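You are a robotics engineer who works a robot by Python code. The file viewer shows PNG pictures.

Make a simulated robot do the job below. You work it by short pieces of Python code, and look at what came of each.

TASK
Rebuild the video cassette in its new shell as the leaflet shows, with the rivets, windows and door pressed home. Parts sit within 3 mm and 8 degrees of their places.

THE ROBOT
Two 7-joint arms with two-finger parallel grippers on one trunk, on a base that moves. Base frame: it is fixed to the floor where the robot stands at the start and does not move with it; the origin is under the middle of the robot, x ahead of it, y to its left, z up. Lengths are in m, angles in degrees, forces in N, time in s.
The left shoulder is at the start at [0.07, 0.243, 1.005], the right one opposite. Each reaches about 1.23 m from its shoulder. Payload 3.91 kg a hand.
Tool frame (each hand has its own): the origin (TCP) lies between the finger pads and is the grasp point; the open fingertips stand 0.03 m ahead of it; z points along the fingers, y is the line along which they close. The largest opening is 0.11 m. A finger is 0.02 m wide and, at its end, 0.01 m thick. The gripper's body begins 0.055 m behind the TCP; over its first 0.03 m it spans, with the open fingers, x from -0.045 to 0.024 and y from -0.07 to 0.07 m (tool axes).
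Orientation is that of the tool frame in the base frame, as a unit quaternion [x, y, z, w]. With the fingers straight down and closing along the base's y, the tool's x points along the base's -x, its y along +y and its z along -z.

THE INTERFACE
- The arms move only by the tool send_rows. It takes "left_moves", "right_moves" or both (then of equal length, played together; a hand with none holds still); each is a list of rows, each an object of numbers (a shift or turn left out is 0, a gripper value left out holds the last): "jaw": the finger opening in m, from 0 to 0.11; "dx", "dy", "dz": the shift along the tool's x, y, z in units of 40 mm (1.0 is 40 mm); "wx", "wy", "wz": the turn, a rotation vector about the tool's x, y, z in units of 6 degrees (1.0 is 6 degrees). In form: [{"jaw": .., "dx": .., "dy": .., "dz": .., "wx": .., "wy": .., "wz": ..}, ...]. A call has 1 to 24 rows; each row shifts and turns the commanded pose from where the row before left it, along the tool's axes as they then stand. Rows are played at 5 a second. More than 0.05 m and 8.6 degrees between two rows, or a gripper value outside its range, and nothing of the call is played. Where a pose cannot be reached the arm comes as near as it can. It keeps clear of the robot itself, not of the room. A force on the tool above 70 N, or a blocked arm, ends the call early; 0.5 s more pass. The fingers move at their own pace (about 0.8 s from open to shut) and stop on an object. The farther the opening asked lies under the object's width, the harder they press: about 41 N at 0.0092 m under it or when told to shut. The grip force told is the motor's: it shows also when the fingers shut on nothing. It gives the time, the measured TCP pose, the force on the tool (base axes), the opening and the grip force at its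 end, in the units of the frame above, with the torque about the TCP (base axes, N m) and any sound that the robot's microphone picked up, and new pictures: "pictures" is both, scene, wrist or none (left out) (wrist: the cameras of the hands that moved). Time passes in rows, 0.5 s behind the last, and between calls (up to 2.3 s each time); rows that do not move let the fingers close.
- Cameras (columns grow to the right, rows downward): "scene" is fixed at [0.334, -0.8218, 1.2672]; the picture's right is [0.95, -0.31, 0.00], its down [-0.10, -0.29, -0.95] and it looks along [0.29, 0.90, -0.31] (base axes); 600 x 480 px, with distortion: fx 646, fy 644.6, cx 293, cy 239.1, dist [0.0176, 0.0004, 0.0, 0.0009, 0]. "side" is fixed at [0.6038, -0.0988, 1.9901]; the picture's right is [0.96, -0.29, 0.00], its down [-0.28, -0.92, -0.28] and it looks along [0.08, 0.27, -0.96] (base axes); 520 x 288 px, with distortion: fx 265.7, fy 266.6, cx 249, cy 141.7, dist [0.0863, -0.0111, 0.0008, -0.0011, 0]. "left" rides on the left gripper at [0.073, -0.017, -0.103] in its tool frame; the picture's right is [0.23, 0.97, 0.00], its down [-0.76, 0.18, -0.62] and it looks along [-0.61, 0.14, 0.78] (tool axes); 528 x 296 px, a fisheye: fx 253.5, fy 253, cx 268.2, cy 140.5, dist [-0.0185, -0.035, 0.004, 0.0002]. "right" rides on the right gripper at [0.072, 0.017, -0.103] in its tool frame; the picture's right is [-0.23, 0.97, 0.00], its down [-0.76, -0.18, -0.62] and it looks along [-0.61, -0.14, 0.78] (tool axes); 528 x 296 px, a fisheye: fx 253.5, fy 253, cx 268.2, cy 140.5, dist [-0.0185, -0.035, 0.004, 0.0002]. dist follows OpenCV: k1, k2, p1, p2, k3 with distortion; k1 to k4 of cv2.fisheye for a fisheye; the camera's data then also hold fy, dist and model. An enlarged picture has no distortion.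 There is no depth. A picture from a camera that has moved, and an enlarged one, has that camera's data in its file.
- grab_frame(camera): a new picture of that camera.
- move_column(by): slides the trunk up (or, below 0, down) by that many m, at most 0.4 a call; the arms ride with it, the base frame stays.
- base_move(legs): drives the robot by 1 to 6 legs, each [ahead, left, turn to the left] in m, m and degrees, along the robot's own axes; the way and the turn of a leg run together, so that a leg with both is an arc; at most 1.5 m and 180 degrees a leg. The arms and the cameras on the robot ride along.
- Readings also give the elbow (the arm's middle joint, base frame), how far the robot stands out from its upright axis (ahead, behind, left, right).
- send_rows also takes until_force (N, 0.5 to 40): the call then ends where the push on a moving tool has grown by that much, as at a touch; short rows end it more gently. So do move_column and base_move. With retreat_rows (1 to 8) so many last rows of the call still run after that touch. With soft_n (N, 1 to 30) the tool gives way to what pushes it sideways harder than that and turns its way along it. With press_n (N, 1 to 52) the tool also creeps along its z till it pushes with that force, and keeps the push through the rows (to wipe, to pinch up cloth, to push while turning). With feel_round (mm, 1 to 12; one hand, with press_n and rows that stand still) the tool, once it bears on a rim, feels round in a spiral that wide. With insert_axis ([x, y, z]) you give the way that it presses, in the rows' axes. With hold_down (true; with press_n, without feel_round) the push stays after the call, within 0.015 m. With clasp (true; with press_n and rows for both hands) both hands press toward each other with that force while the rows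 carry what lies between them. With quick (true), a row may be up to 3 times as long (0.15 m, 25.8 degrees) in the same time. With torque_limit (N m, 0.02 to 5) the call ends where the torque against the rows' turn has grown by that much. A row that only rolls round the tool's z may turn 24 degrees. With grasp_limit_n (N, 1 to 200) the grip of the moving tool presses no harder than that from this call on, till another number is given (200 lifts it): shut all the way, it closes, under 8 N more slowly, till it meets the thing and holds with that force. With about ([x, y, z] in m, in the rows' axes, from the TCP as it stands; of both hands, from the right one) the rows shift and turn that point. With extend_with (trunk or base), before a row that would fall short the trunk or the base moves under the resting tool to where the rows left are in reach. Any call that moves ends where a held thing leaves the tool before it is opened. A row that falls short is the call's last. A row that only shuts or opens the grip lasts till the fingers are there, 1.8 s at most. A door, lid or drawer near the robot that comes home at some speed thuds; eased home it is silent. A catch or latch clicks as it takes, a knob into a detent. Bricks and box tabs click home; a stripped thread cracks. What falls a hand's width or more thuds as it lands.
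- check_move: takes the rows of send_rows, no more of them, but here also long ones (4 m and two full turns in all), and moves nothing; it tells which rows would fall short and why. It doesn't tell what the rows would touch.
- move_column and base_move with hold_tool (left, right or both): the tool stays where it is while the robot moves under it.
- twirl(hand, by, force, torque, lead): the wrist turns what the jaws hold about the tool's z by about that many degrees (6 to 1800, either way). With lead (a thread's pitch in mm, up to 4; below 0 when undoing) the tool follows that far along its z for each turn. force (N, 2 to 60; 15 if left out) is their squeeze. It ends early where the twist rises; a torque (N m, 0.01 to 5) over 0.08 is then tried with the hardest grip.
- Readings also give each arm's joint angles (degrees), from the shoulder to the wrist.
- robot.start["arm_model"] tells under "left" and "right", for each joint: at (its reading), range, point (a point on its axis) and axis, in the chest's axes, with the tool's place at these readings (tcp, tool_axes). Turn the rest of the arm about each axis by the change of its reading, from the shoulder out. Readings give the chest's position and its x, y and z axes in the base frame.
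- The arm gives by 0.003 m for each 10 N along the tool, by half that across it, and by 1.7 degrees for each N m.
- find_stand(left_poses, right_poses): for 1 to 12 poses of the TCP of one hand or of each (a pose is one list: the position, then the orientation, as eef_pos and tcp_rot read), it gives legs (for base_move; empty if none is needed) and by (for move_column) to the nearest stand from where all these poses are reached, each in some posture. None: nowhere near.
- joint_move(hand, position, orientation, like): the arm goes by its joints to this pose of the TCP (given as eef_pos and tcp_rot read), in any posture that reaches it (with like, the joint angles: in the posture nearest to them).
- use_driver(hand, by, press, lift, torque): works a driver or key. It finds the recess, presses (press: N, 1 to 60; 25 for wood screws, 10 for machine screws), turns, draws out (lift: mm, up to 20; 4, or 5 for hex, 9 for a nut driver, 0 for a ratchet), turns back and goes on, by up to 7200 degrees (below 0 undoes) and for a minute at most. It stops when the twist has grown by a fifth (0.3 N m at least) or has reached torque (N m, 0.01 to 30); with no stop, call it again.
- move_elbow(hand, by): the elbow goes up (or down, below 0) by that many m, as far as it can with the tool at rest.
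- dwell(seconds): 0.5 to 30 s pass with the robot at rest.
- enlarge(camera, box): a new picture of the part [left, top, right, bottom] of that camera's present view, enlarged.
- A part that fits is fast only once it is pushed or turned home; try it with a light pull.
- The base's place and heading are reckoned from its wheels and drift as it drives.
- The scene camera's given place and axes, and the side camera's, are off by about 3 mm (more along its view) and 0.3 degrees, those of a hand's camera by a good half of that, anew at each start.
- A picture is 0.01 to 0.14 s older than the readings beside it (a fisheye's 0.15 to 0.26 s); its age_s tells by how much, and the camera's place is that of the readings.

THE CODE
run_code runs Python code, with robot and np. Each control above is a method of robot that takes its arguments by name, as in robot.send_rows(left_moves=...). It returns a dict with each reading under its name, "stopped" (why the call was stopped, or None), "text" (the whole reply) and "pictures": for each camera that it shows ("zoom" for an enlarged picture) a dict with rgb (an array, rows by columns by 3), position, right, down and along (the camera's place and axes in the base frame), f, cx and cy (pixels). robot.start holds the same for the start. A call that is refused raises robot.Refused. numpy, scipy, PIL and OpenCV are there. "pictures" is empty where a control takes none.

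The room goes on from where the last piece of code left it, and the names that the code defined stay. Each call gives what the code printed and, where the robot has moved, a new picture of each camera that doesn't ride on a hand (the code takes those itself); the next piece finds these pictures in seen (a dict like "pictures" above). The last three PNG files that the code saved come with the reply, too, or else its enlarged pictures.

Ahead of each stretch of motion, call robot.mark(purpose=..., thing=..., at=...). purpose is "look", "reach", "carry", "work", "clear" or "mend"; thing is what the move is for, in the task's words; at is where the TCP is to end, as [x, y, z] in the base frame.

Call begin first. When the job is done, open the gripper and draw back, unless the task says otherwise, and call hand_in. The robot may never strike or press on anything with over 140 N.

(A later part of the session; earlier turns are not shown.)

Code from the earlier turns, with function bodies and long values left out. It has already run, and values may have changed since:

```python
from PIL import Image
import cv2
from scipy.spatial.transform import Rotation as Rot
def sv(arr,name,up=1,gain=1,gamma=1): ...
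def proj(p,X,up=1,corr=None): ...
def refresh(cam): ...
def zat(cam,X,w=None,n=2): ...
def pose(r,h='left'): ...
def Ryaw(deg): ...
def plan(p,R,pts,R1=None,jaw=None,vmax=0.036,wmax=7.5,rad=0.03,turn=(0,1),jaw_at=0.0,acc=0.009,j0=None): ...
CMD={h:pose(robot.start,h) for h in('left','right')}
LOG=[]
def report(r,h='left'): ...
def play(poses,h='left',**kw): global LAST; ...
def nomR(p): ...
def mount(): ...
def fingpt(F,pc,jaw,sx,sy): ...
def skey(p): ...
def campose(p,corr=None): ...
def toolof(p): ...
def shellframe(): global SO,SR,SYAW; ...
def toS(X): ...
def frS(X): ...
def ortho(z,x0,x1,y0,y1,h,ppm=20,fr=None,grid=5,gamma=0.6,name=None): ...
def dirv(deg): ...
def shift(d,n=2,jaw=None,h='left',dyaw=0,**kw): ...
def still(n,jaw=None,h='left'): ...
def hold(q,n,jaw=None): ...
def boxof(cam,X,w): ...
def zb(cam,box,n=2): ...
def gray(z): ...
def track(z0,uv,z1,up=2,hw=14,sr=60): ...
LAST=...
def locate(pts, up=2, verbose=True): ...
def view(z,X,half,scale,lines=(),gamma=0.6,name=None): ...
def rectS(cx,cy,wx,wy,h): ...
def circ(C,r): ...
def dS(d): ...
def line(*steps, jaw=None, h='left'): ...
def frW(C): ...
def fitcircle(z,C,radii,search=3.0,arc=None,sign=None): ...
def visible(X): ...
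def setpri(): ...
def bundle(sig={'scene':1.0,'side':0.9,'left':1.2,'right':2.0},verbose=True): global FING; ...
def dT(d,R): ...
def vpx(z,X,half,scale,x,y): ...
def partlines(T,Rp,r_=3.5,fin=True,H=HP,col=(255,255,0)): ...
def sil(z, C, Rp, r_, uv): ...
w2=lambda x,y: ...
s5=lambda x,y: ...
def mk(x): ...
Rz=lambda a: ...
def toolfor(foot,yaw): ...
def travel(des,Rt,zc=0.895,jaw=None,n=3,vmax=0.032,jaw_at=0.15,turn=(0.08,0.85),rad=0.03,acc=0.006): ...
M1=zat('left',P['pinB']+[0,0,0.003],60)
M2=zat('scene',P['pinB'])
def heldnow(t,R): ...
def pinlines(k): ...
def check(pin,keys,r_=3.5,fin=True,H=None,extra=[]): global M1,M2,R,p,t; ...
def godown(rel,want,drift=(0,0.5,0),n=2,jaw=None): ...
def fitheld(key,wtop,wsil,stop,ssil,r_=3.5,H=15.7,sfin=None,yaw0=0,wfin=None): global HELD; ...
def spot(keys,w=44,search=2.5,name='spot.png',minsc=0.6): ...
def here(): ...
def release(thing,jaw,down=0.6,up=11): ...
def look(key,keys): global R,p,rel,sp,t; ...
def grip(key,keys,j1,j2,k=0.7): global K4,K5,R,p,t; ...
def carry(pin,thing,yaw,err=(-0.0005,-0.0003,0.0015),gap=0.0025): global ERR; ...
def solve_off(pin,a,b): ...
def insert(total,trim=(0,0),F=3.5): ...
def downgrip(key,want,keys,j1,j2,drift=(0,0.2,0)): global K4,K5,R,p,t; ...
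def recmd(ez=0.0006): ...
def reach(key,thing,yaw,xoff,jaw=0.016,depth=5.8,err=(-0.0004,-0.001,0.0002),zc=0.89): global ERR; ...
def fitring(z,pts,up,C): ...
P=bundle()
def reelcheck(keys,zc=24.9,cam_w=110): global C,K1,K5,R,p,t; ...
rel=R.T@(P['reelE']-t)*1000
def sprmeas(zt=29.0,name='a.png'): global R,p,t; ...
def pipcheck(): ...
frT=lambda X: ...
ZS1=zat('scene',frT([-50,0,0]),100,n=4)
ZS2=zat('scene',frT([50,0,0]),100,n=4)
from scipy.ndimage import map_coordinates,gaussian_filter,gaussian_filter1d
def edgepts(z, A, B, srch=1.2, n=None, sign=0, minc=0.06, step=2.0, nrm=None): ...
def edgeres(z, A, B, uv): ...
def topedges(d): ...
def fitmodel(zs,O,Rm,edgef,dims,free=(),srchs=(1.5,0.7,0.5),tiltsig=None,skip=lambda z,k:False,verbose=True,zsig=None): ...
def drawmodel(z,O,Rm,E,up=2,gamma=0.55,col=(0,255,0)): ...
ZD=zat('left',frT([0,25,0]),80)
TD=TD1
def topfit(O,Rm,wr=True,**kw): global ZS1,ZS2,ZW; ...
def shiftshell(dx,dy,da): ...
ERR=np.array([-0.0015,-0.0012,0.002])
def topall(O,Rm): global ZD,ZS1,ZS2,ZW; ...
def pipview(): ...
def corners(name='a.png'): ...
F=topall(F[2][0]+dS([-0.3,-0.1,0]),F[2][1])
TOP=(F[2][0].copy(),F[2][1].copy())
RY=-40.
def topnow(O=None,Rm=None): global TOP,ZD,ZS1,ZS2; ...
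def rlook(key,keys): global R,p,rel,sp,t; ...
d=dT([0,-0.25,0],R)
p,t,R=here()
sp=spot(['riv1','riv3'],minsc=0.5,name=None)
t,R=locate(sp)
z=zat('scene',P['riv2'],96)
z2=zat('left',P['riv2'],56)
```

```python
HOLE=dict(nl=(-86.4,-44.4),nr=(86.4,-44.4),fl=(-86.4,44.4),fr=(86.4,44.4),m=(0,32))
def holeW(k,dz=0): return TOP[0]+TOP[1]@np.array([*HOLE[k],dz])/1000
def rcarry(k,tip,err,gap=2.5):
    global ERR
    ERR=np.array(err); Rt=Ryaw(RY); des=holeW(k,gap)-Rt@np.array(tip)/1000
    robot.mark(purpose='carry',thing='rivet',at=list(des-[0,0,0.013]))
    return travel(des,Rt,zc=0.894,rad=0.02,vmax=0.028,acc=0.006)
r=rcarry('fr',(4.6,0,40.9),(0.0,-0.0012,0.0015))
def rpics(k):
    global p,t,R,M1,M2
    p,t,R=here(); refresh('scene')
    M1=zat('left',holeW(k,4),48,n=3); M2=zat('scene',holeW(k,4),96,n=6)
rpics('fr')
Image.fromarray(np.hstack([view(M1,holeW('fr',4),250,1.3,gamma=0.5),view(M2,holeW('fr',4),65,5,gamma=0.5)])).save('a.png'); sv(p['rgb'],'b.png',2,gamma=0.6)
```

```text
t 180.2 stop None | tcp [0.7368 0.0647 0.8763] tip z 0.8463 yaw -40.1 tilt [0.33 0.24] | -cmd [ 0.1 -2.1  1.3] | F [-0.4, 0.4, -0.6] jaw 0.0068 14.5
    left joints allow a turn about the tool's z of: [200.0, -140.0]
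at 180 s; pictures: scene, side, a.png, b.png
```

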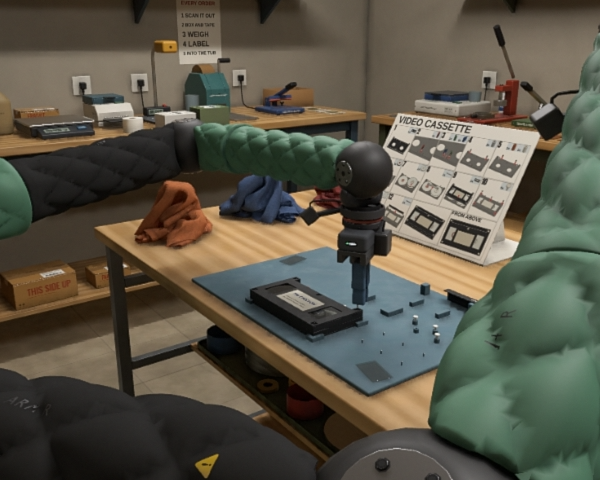

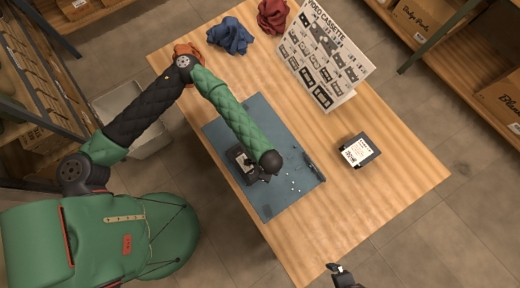

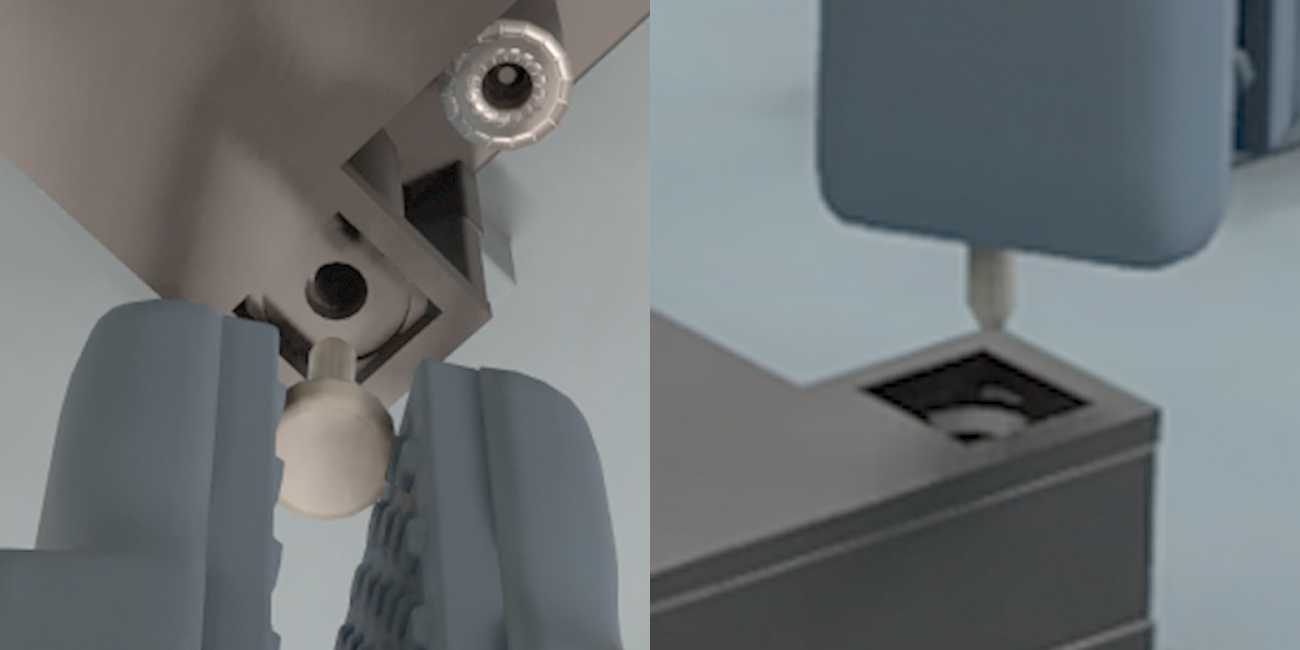

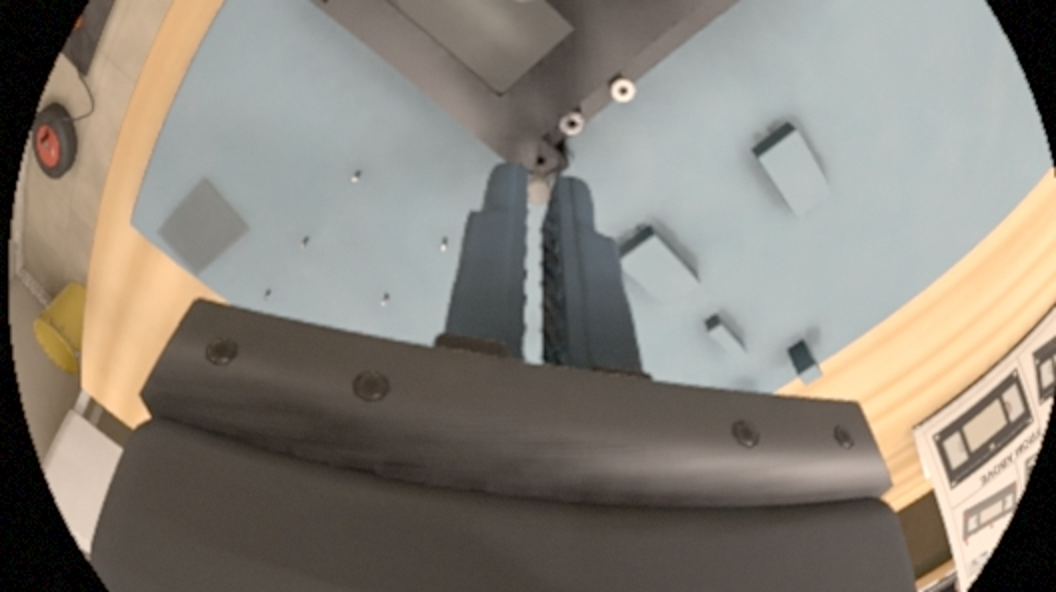

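```python
def vplane(z,X,lat=8,h0=-6,h1=18,ppm=25):
    o,Rc=campose(z); d=(X-o)[:2]; n=np.array([-d[1],d[0]])/np.linalg.norm(d); n=n*np.sign(n@Rc[:2,0]); n=np.r_[n,0]
    A,B=np.meshgrid(np.arange(-lat,lat,1/ppm),np.arange(h1,h0,-1/ppm))
    uv=proj(z,X+(A.ravel()[:,None]*n+B.ravel()[:,None]*[0,0,1])/1000).reshape(*A.shape,2).astype(np.float32)
    return cv2.remap(np.asarray(z['rgb'],np.float32),uv[...,0],uv[...,1],cv2.INTER_CUBIC),n,A[0],B[:,0]
def shank(im,xs,hs,ha,hb,w=2.7):
    g=np.log(im[(hs>ha)&(hs<hb)].mean(0)+12); gr=np.linalg.norm(np.gradient(gaussian_filter1d(g,1.5,axis=0),axis=0),axis=1)
    best=None
    for ww in np.arange(w-0.3,w+0.31,0.1):
        cs=np.arange(-2.5,2.5,0.02); sc=np.sqrt(np.interp(cs-ww/2,xs,gr))+np.sqrt(np.interp(cs+ww/2,xs,gr))
        if best is None or sc.max()>best[0]: best=(sc.max(),cs[sc.argmax()],ww)
    return best[1:]
RD=2.6
def rmeas(k,tipz,name='a.png'):
    global t,R,roff
    Xh,uv,sc=fitcircle(M1,holeW(k,-RD),[1.7],2.5,sign=[1]); t,R=locate([(M1,holeW(k,-RD),*uv)])
    Xh,uv,sc=fitcircle(M1,holeW(k,-RD),[1.7],1.0,sign=[1])
    ht=(t[2]-holeW(k)[2])*1000-tipz; N=[];b=[];ims=[]
    for z,X,(ha,hb) in((M1,np.r_[Xh[:2],holeW(k)[2]],(ht+1.0,ht+3.0)),(M2,holeW(k),(ht+2.0,ht+3.5))):
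        im,n,xs,hs=vplane(z,X); c_,ww=shank(im,xs,hs,ha,hb); N.append(n[:2]); b.append(c_)
        im=(np.clip(im/255,0,1)**0.5*255).astype(np.uint8).copy(); px=lambda x,h:(int(round((x+8)*25)),int(round((18-h)*25)))
        cv2.line(im,px(0,-6),px(0,ht-0.3),(0,255,0),1)
        for s in(-1,1): cv2.line(im,px(c_+s*ww/2,ha),px(c_+s*ww/2,hb),(255,0,0),1)
        for h in range(-4,18,2): cv2.line(im,px(-8,h),px(-7.3,h),(255,255,0),1); cv2.putText(im,str(h),px(-7.2,h-0.2),0,0.4,(255,255,0))
        cv2.line(im,px(-3,ht),px(-2,ht),(0,255,255),1); ims.append(im)
    w=np.linalg.solve(np.array(N),b); roff=SR.T@np.r_[w,0]; print('hole score %.2f'%sc,'lat',np.round(b,2),'shank - hole (shell)',roff.round(2),'tip height %.1f'%ht,'tip in tool',(R.T@(holeW(k)+np.r_[w,ht]/1000-t)*1000).round(2))
    ims.append(cv2.resize(view(M1,holeW(k,2),170,600/340,[(circ(Xh,1.7),(0,255,0))],gamma=0.45),(600,600)))
    Image.fromarray(np.hstack(ims)).save(name); return ht
ht=rmeas('fr',39.7)
```

```text
located: shift [-2.4 -1.3 -0.8] [-0.11  0.04 -0.02] px [-0.3 -0.2] tool S [91.47 46.31 65.49] yaw -40.14 -cmd [ 0.2 -2.3  1.4] -read [ 0.1 -0.2  0.1]
hole score 0.40 lat [-0.56  0.68] shank - hole (shell) [0.88 0.13 0.  ] tip height 3.6 tip in tool [ 4.68  0.08 39.7 ]
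at 180 s; pictures: a.png
```

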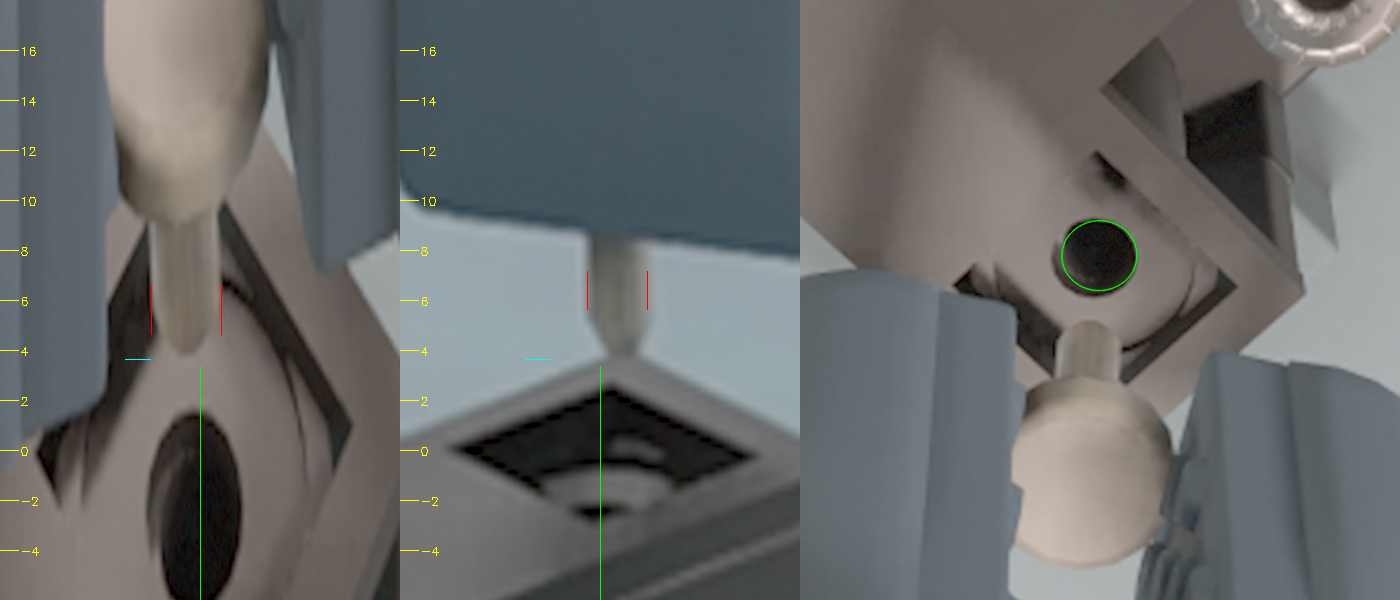

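```python
RD=2.6
def rins(ht,trim,F=4):
    tot=ht+9.9-0.4
    return play(line(([trim[0],trim[1],-1.5],1),([0,0,-(ht+2.6-1.5)],3),([0,0,-(tot-ht-2.6)],5),([0,0,0],1)),until_force=F)
r=rins(ht,(-0.7,-0.45))
def rview(k,name='a.png'):
    global t,R
    rpics(k); Image.fromarray(np.hstack([view(M1,holeW(k,2),250,1.3,gamma=0.5),view(M2,holeW(k,2),65,5,gamma=0.5)])).save(name)
    print('fingertips over face',round((t[2]-holeW(k)[2])*1000-29.8,2))
rview('fr')
```

```text
t 182.8 stop stopped in row 10 (left hand): the force on the tool changed by as much as was asked; the commanded pose now lies on the row's line, as far along as the tool got | tcp [0.7354 0.0663 0.862 ] tip z 0.8320 yaw -40.1 tilt [0.4 0.1] | -cmd [-0.7 -1.1  0.2] | F [1.4, -0.3, 2.5] jaw 0.0069 14.6
    left joints allow a turn about the tool's z of: [200.0, -140.0]
    stopped in row 10 (left hand): the force on the tool changed by as much as was asked; the commanded pose now lies on the row's line, as far along as the tool got
fingertips over face -0.65
at 183 s; pictures: scene, side, a.png
```

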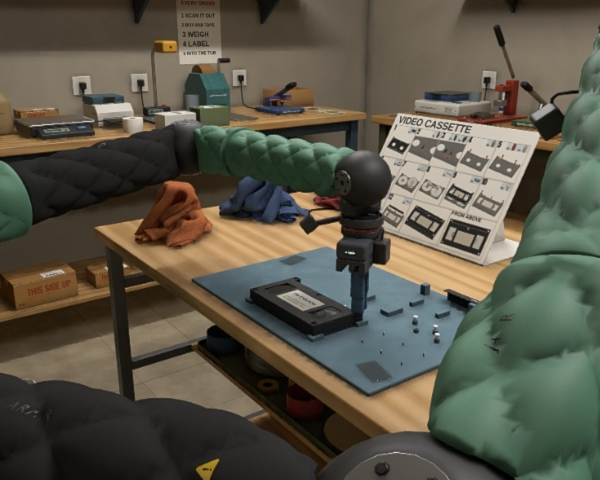

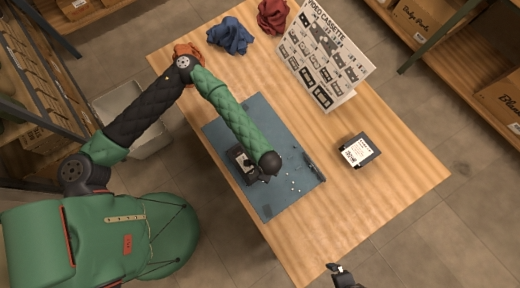

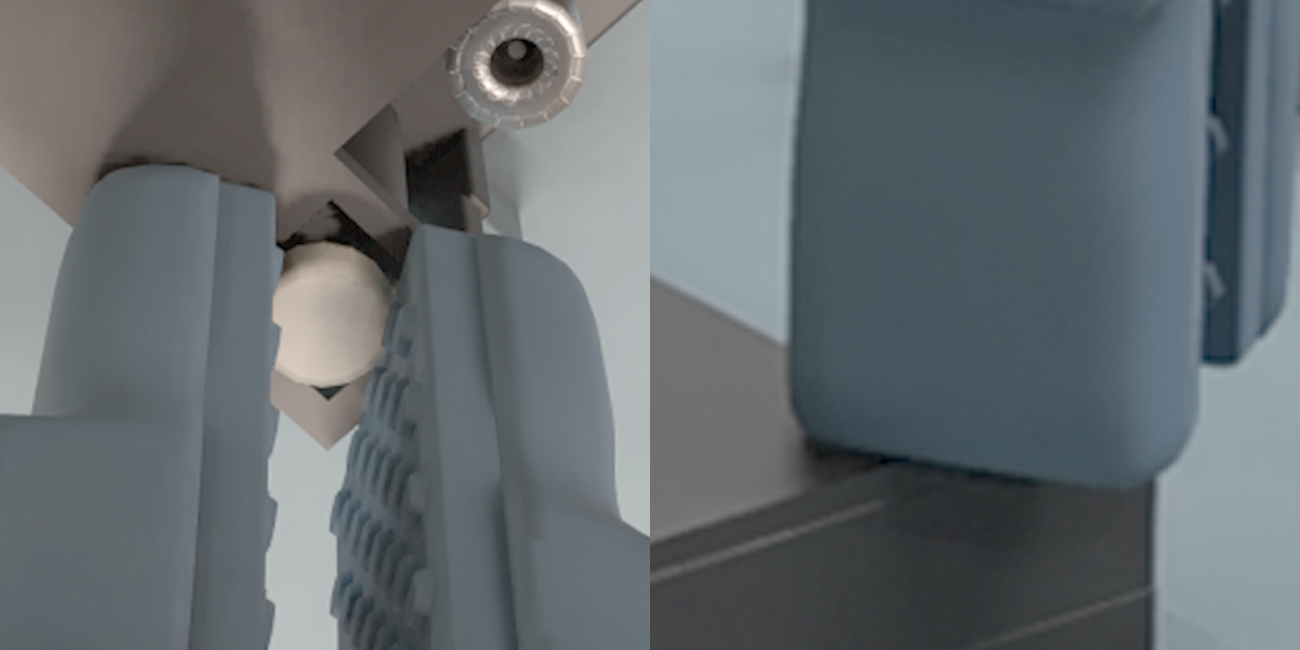

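```python
recmd(0.0005)
robot.mark(purpose='work',thing='rivet',at=list(pose(LAST)[0]))
r=play(line(([0,0,0.6],1,0.012),([0,0,0.2],1,0.012),([0,0,5.2],2,0.012),([0,0,0],1,0.0)))
rview('fr')
```

```text
t 184.9 stop None | tcp [0.7361 0.0658 0.8693] tip z 0.8393 yaw -39.9 tilt [0.26 0.39] | -cmd [ 0.  -1.6  1.8] | F [-0.2, -0.5, -0.7] jaw 0.0 0.1
    left joints allow a turn about the tool's z of: [200.0, -140.0]
fingertips over face 6.63
at 185 s; pictures: scene, side, a.png
```

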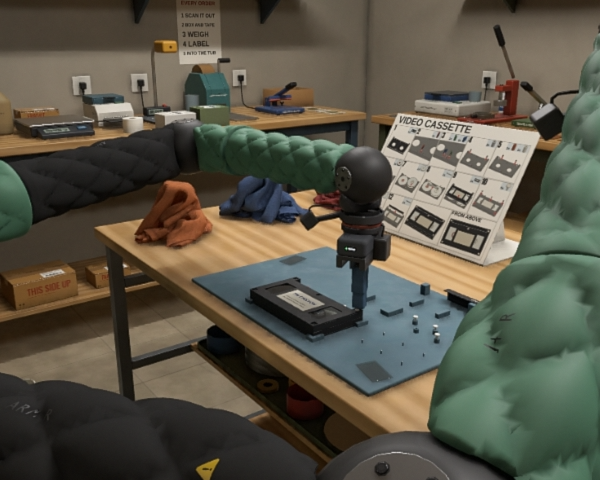

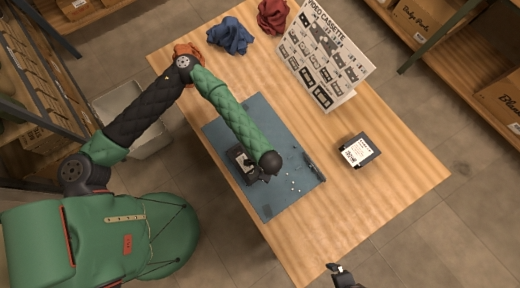

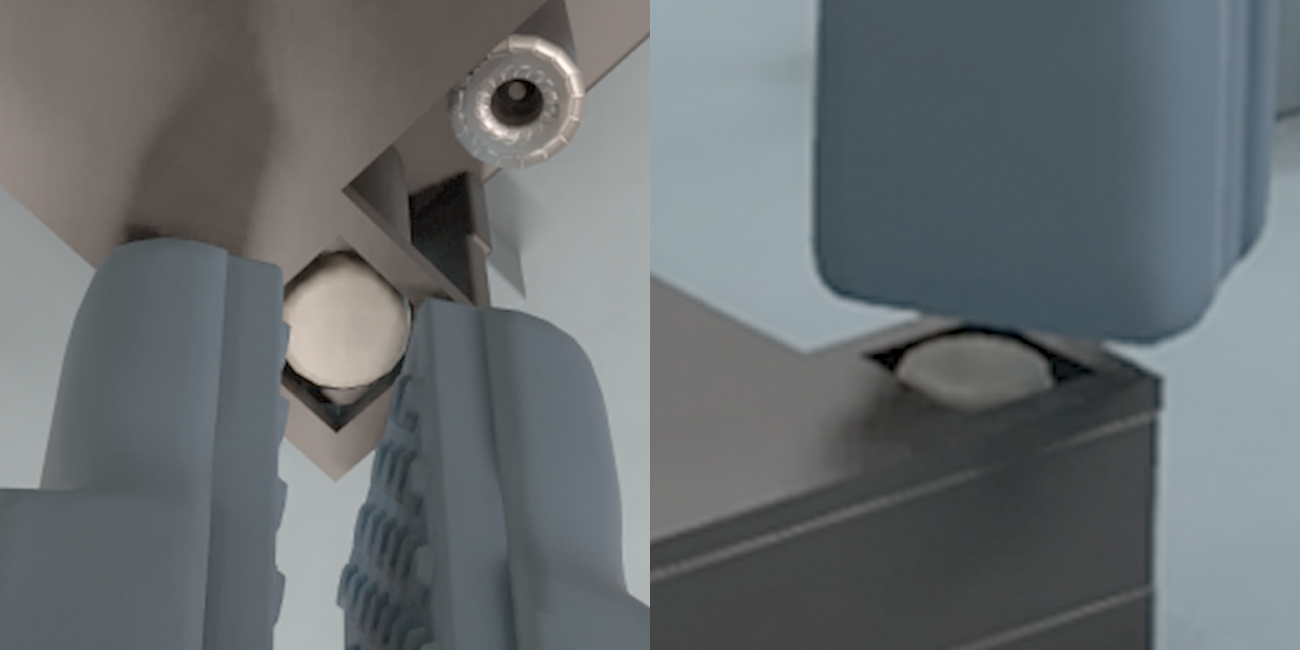

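```python
topnow()
M2=zat('scene',holeW('fr'),96,n=10)
def sq(k,dz=0): 
    q=TD['q']; return [holeW(k,dz)+TOP[1]@np.array([a,b,0])/1000 for a,b in((q,q),(q,-q),(-q,-q),(-q,q),(q,q))]
a=view(M2,holeW('fr'),35,9,gamma=0.45); b=view(M2,holeW('fr'),35,9,[(sq('fr'),(0,255,0)),(circ(holeW('fr',0),3.6),(255,0,0)),(circ(holeW('fr',-0.5),4.1),(255,255,0))],gamma=0.45)
Image.fromarray(np.hstack([a,b])).save('a.png')
z=zat('scene',P['riv3'],96,n=10)
a=view(z,P['riv3']-[0,0,.004],45,7,gamma=0.6); b=view(z,P['riv3']-[0,0,.004],45,7,[(circ(P['riv3'],3.6),(255,0,0)),(circ(P['riv3']-[0,0,.0005],4.1),(255,255,0)),(circ(P['riv3']-[0,0,.0024],4.1),(255,255,0))],gamma=0.6)
Image.fromarray(np.hstack([a,b])).save('b.png')
```

```text
n 1297 med px 0.1 bad []
top S [ 0.07 -0.23 22.09] rot [ 0.    0.   -0.12]
at 185 s; pictures: a.png, b.png
```

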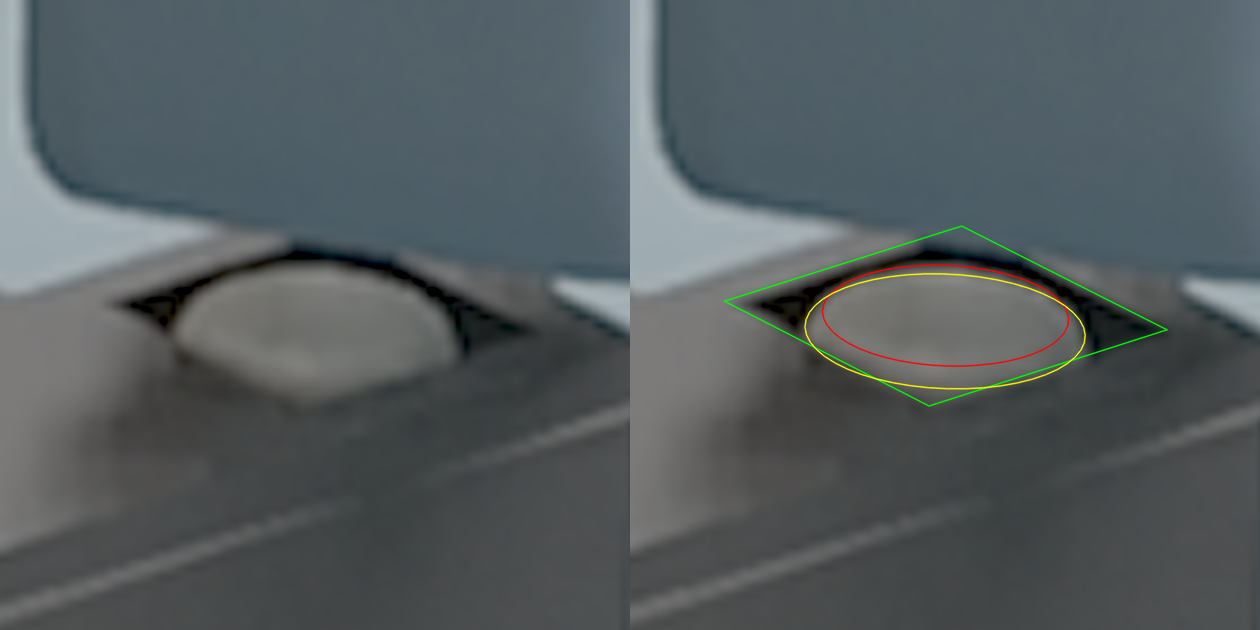

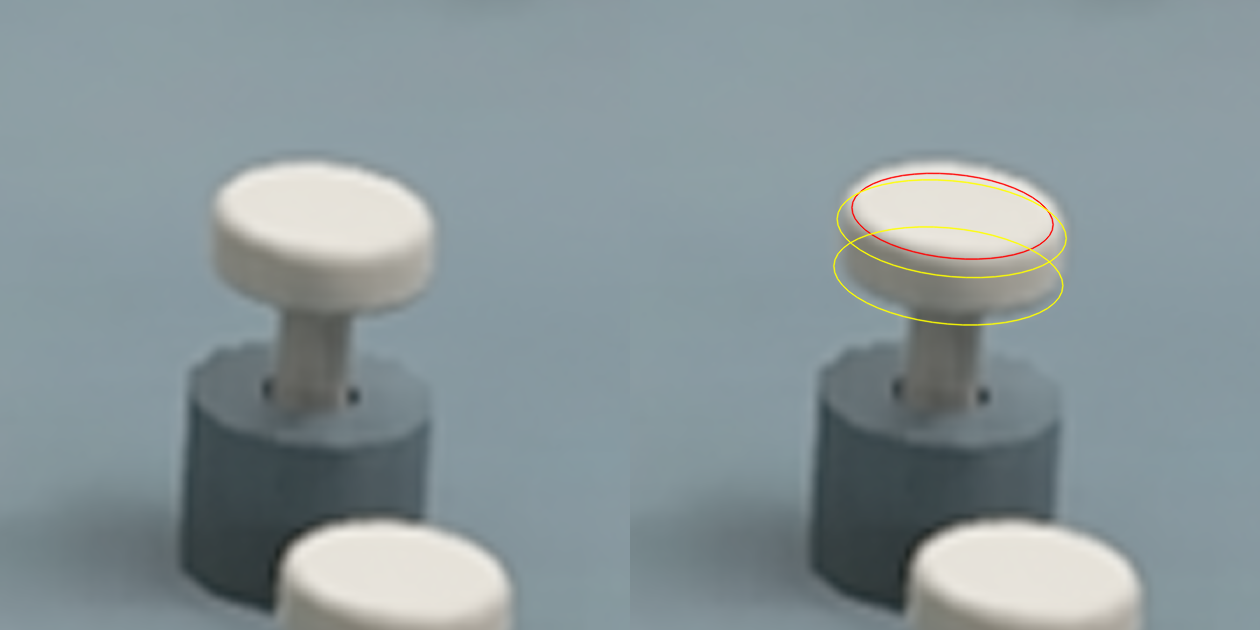

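```python
r=play(line(([0,0,-5],2),([0,0,-11],7)),until_force=25)
print(r['text'])
```

```text
t 186.9 stop None | tcp [0.735  0.0653 0.8623] tip z 0.8323 yaw -39.9 tilt [0.37 0.35] | -cmd [-1.1 -2.1 10.8] | F [0.5, 2.7, 21.6] jaw 0.0 0.1
    left joints allow a turn about the tool's z of: [200.0, -140.0]
time: 186.9
left_eef_pos: [0.735, 0.0653, 0.8623]
left_tcp_rot: [0.341, 0.94, 0.004, 0.002]
left_ft_force: [0.5, 2.7, 21.6]
left_wrist_torque: [0.14, 0.16, -0.08]
left_grip_width: 0.0
left_gripper_force: 0.1
left_joint angles: [96.3, 35.4, -90.3, 106.5, 95.1, -91.8, 31.1]
left_elbow: [0.5306, 0.5245, 1.0429]
right_eef_pos: [0.8103, -0.3621, 1.0773]
right_tcp_rot: [-0.001, 1.0, 0.0, 0.0]
right_ft_force: [0.4, -0.1, -0.8]
right_wrist_torque: [-0.01, 0.0, 0.0]
right_grip_width: 0.1101
right_gripper_force: 0.1
right_joint angles: [97.8, 49.5, -69.9, 89.3, -85.1, 115.8, -138.2]
right_elbow: [0.4435, -0.6299, 1.0562]
left joints allow a turn about the tool's z of: [200.0, -140.0]
trunk travel left (down, up): [-0.434, 0.506]
robot x, y, heading: [0.0006, -0.0039, 0.2]
stands out: [0.878, 0.27, 0.6, 0.727]
chest position: [0.0094, -0.0012, 0.9894]
chest axes: [[1.0, 0.0, -0.0085], [0.0, 1.0, 0.0016], [0.0085, -0.0016, 1.0]]
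at 187 s; pictures: scene, side
```

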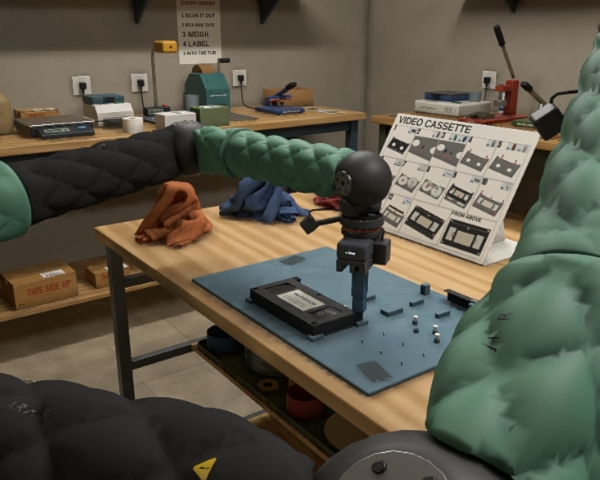

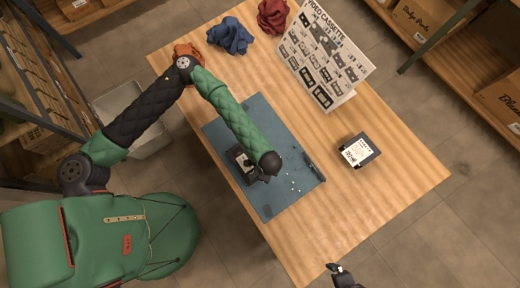

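```python
def Rlean(yaw,a=8.,b=8.): return Ryaw(yaw)@Rot.from_rotvec(np.radians([-b,-a,0])).as_matrix()
Rt=Rlean(RY); print(Rt[2])
CORN=np.array([8.7,-8.7,29.8])/1000
ERR=np.array([-0.0003,-0.0016,0.0015])
des=holeW('fr',2.5)-Rt@CORN
robot.mark(purpose='work',thing='rivet',at=list(des-[0,0,0.0025]))
c0=CMD['left'][0]
ps=line(([0,0,7],1),([0,0,5],1))
ps+=plan(ps[-1][0],ps[-1][1],[(ps[-1][0]+des-ERR)/2+[0,0,0.002],des-ERR],Rt,vmax=0.01,acc=0.005,wmax=4,rad=0.005)
r=play(ps+hold(ps[-1],2))
rview('fr'); print((R.T@(holeW('fr')-t)*1000).round(1))
```

```text
[-0.1387  0.1387 -0.9806]
t 188.4 stop None | tcp [0.7381 0.0687 0.8673] tip z 0.8373 yaw -39.2 tilt [11.75  1.32] | -cmd [-1.6 -1.9  1.7] | F [0.1, 0.5, -0.8] jaw 0.0 0.1
    left joints allow a turn about the tool's z of: [200.0, -140.0]
fingertips over face 4.61
[ 9.3 -8.7 32.5]
at 188 s; pictures: scene, side, a.png
```

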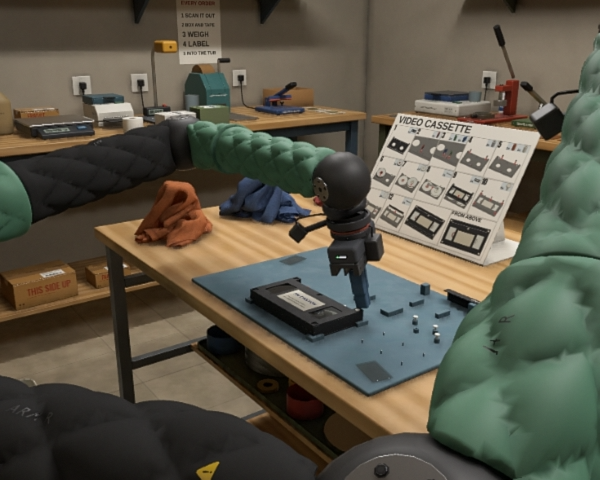

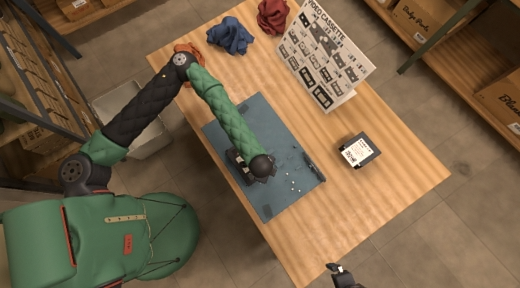

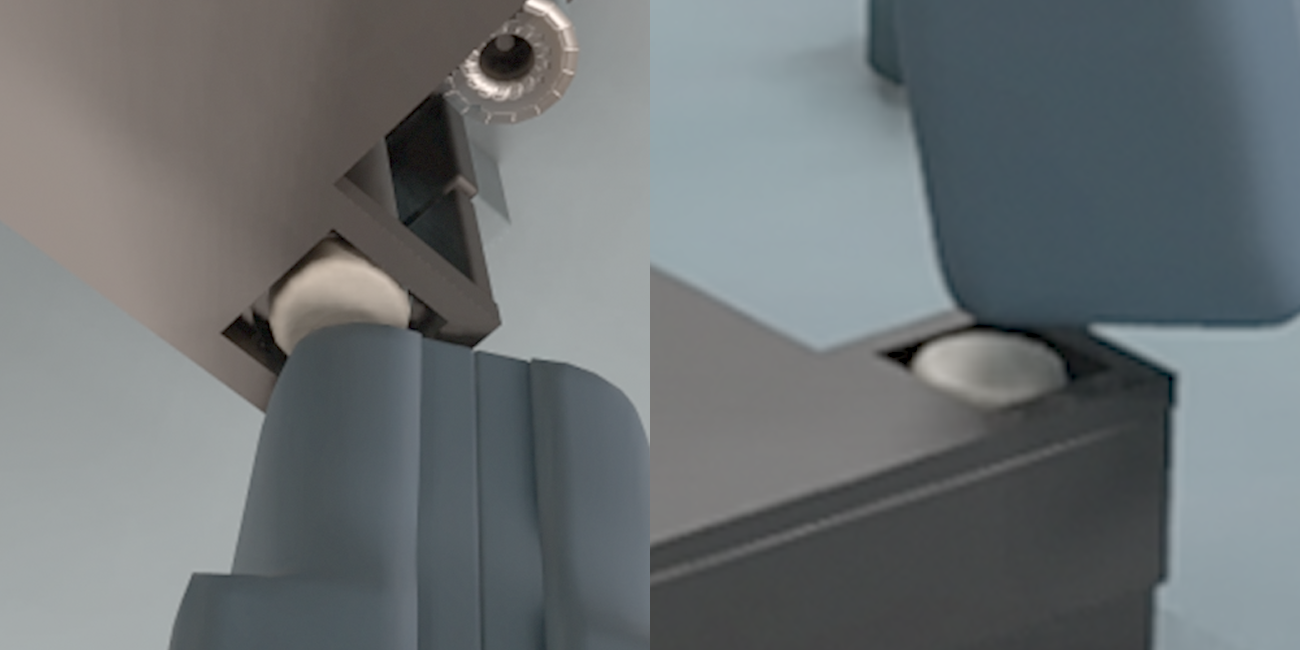

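```python
topnow(); corners('b.png')
M2=zat('scene',holeW('fr'),96,n=10)
a=view(M2,holeW('fr'),35,9,gamma=0.45); b=view(M2,holeW('fr'),35,9,[(sq('fr'),(0,255,0)),(circ(holeW('fr',0),3.6),(255,0,0)),(circ(holeW('fr',-0.5),4.1),(255,255,0))],gamma=0.45)
Image.fromarray(np.hstack([a,b])).save('a.png')
for k in HOLE: print(k,(toS(holeW(k))[:2]-HOLE[k]).round(2))
```

```text
n 1188 med px 0.09 bad []
top S [ 0.59  0.39 22.1 ] rot [ 0.    0.01 -0.05]
nl [0.55 0.47]
nr [0.55 0.32]
fl [0.62 0.47]
fr [0.62 0.32]
m [0.61 0.39]
at 188 s; pictures: b.png, a.png
```

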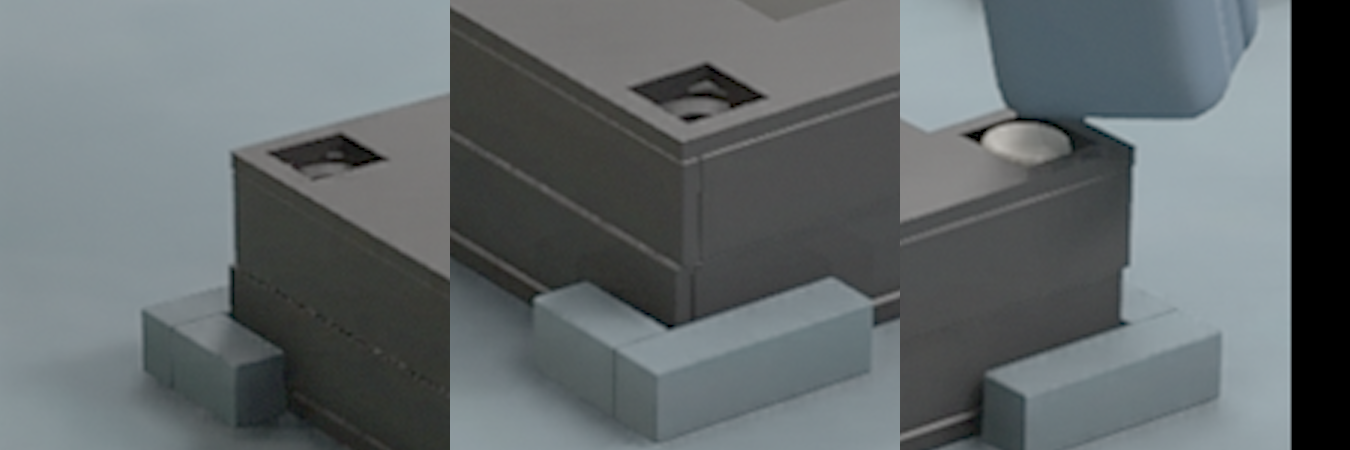

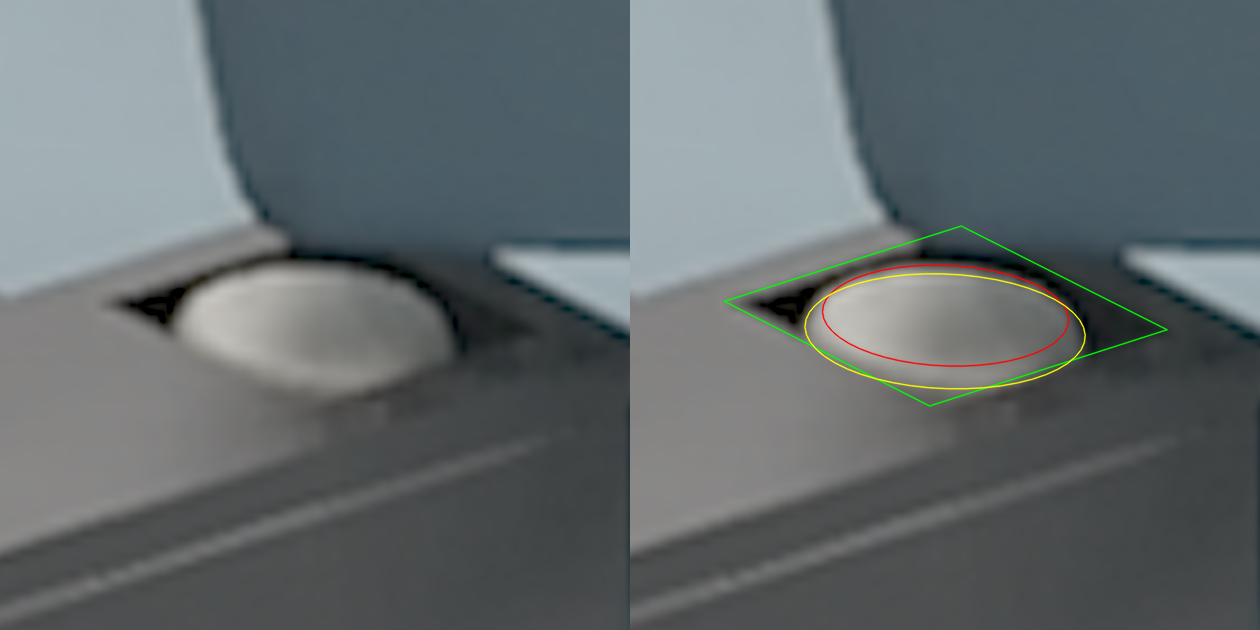

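```python
print([k for k in LAST.keys()])
seenl=set()
for c_,r_ in LOG:
    for l in r_['text'].split('\n'):
        k=l.split(':')[0][:40]
        if k not in seenl: seenl.add(k); print(r_['time'],l[:160])
print(robot.start['text'][:1500])
```

```text
['stopped', 'text', 'time', 'left_eef_pos', 'left_tcp_rot', 'left_ft_force', 'left_mean force', 'left_wrist_torque', 'left_grip_width', 'left_gripper_force', 'left_joint angles', 'left_elbow', 'right_eef_pos', 'right_tcp_rot', 'right_ft_force', 'right_mean force', 'right_wrist_torque', 'right_grip_width', 'right_gripper_force', 'right_joint angles', 'right_elbow', "left joints allow a turn about the tool's z of", 'trunk travel left (down, up)', 'robot x, y, heading', 'stands out', 'chest position', 'chest axes', 'pictures']
4.0 time: 4.0
4.0 left_eef_pos: [0.9075, 0.1841, 0.8902]
4.0 left_tcp_rot: [-0.129, 0.992, 0.0, 0.001]
4.0 left_ft_force: [-0.2, 1.6, -0.9]
4.0 left_wrist_torque: [0.03, 0.03, -0.01]
4.0 left_grip_width: 0.0237
4.0 left_gripper_force: 0.1
4.0 left_joint angles: [98.9, 35.3, -94.7, 82.5, 96.6, -90.8, 61.8]
4.0 left_elbow: [0.5284, 0.5257, 1.071]
4.0 right_eef_pos: [0.8101, -0.3616, 1.0778]
4.0 right_tcp_rot: [-0.001, 1.0, 0.0, 0.0]
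4.0 right_ft_force: [-0.2, 0.7, -0.3]
4.0 right_wrist_torque: [-0.03, -0.01, 0.02]
4.0 right_grip_width: 0.1101
4.0 right_gripper_force: 0.2
4.0 right_joint angles: [95.9, 50.1, -68.7, 90.6, -85.9, 115.4, -137.9]
4.0 right_elbow: [0.4382, -0.6338, 1.0603]
4.0 left joints allow a turn about the tool's z of: [230.0, -110.0]
4.0 trunk travel left (down, up): [-0.45, 0.49]
4.0 robot x, y, heading: [0.0006, -0.0039, 0.2]
4.0 stands out: [0.964, 0.27, 0.611, 0.73]
4.0 chest position: [0.0108, -0.0004, 1.0061]
4.0 chest axes: [[0.9999, 0.0, -0.0109], [0.0, 1.0, 0.0011], [0.0109, -0.0011, 0.9999]]
8.2 left_mean force: [-0.46, 0.01, 0.44]
8.2 right_mean force: [0.02, -0.04, -0.02]
76.0 stopped in row 5 (left hand): the force on the tool changed by as much as was asked; the commanded pose now lies on the row's line, as far along as the tool got
146.8 stopped in row 6 (left hand): the force on the tool changed by as much as was asked; the commanded pose now lies on the row's line, as far along as the tool got
154.4 stopped in row 8 (left hand): the force on the tool changed by as much as was asked; the commanded pose now lies on the row's line, as far along as the tool got
167.8 stopped in row 10 (left hand): the force on the tool changed by as much as was asked; the commanded pose now lies on the row's line, as far along as the tool go
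time: 0.0
left_eef_pos: [0.6535, 0.3605, 1.1278]
left_tcp_rot: [0.0, 1.0, 0.0, 0.0]
left_ft_force: [0.3, -0.4, -0.5]
left_wrist_torque: [0.04, 0.0, -0.01]
left_grip_width: 0.1099
left_gripper_force: 0.0
left_joint angles: [106.2, 60.8, -73.7, 109.0, 108.5, -115.3, 53.5]
left_elbow: [0.3503, 0.698, 1.0981]
right_eef_pos: [0.8099, -0.3611, 1.0781]
right_tcp_rot: [-0.001, 1.0, 0.0, 0.001]
right_ft_force: [0.6, 0.0, -0.6]
right_wrist_torque: [0.01, 0.02, -0.01]
right_grip_width: 0.1101
right_gripper_force: 0.1
right_joint angles: [96.0, 49.9, -68.8, 90.3, -86.0, 115.4, -138.1]
right_elbow: [0.4378, -0.6333, 1.0595]
trunk travel left (down, up): [-0.45, 0.49]
robot x, y, heading: [0.0006, -0.0039, 0.2]
stands out: [0.878, 0.27, 0.789, 0.728]
chest position: [0.0102, 0.0008, 1.0042]
chest axes: [[1.0, 0.0, -0.0092], [0.0, 1.0, -0.0003], [0.0092, 0.0003, 1.0]]
at 188 s; pictures: none, as the robot has not moved
```

```python
r=play(line(([0,0,-2.5],1),([0,0,-14],8)),until_force=28)
def cop(r):
    p_,R_=pose(r); F_=np.array(r['left_ft_force']); T_=np.array(r['left_wrist_torque']); Ft=R_.T@F_; Tt=R_.T@T_; z=0.0298
    print('centre of pressure in tool',round(1000*(z*Ft[0]-Tt[1])/Ft[2],1),round(1000*(Tt[0]+z*Ft[1])/Ft[2],1))
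cop(r); rview('fr'); print((R.T@(holeW('fr')-t)*1000).round(1))
```

```text
t 190.5 stop None | tcp [0.7379 0.0679 0.8634] tip z 0.8334 yaw -39.3 tilt [11.85  1.27] | -cmd [-1.8 -2.7 14.3] | F [0.0, 0.2, 28.0] jaw 0.0 0.0
    left joints allow a turn about the tool's z of: [200.0, -140.0]
    heard: snap
centre of pressure in tool 8.1 -5.8
fingertips over face 0.66
[ 8.  -7.4 28.8]
at 191 s; pictures: scene, side, a.png
```

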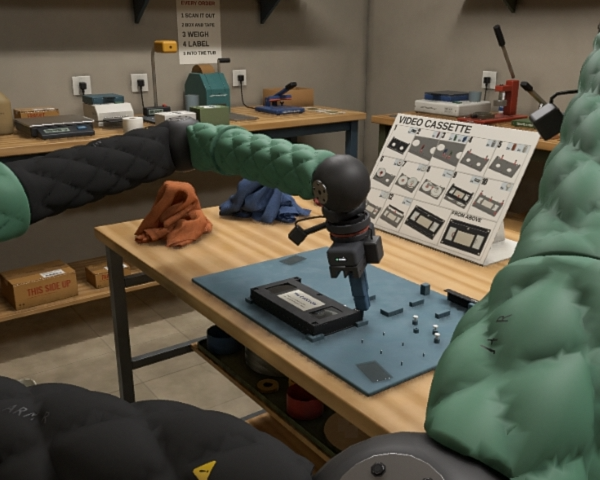

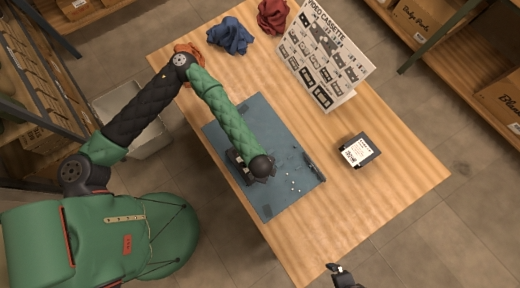

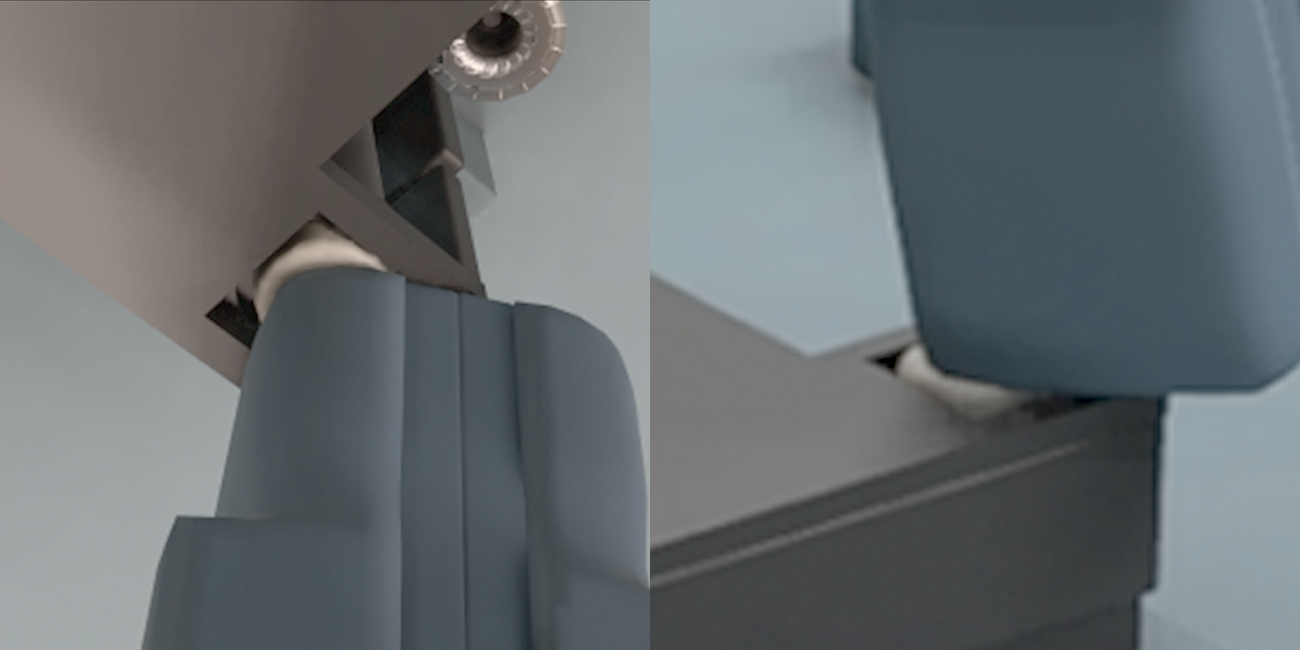

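```python
CORN=np.array([8.2,-6.3,29.8])/1000
def reach2(key,thing,yaw,xoff,jaw,err,pre=(),zc=0.885,depth=3.8,rad=0.02):
    global ERR
    ERR=np.array(err); des=P[key]+xoff/1000*dirv(yaw)+[0,0,0.0298+0.005]
    robot.mark(purpose='reach',thing=thing,at=list(des-[0,0,0.005+depth/1000]))
    ps=line(*pre) if pre else []
    c0,R0=(ps[-1][0],ps[-1][1]) if ps else CMD['left']; e=des-ERR
    q=plan(c0,R0,[[c0[0],c0[1],max(zc,c0[2]+1e-4)],[e[0],e[1],zc],e],Ryaw(yaw),jaw=jaw,jaw_at=0.1,vmax=0.03,acc=0.006,rad=rad,turn=(0.08,0.85))
    return play(ps+q+hold(q[-1],3))
r=reach2('riv1','rivet',RY,4.0,0.015,(0.0002,-0.001,0.001),pre=(([0,0,9],1),([0,0,8],1)))
rlook('riv1',['riv3','riv4','riv5'])
refresh('scene');refresh('side'); topnow(TOP[0]+dS([-0.4,-0.4,0]),TOP[1]); corners('b.png')
def rivview(ks,name='c.png'):
    ims=[]
    for k in ks:
        z=zat('scene',holeW(k),96,n=6); ims.append(view(z,holeW(k),35,4,[(circ(holeW(k,0),3.6),(255,0,0))],gamma=0.45))
    Image.fromarray(np.hstack(ims)).save(name)
rivview(['fr'])
```

```text
t 193.4 stop None | tcp [0.8243 0.0325 0.8572] tip z 0.8272 yaw -40.0 tilt [0.37 0.35] | -cmd [-1.7 -1.5  1.3] | F [-1.1, -0.6, -0.1] jaw 0.0149 0.1
    left joints allow a turn about the tool's z of: [190.0, -150.0]
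riv1 [-1.3  0.4] 0.19 REJ; riv3 [-0.3  0.3] 0.09 REJ; riv4 [-0.4  0.3] 0.28; riv5 [-0.5  0.4] 0.27
located: shift [-0.3 -0.6  0.2] [0.05 0.   0.03] px [ 0.1 -0.1  0.   0.3] tool S [148.2  120.73  46.54] yaw -40.01 -cmd [-1.  -1.   1.5] -read [0.7 0.4 0.2]
in tool [ 3.22  0.49 35.34]
n 1284 med px 0.11 bad [('s', 'notch', 1.7)]
top S [ 0.42  0.74 22.1 ] rot [0.01 0.   0.15]
at 193 s; pictures: scene, side, a.png, b.png, c.png
```

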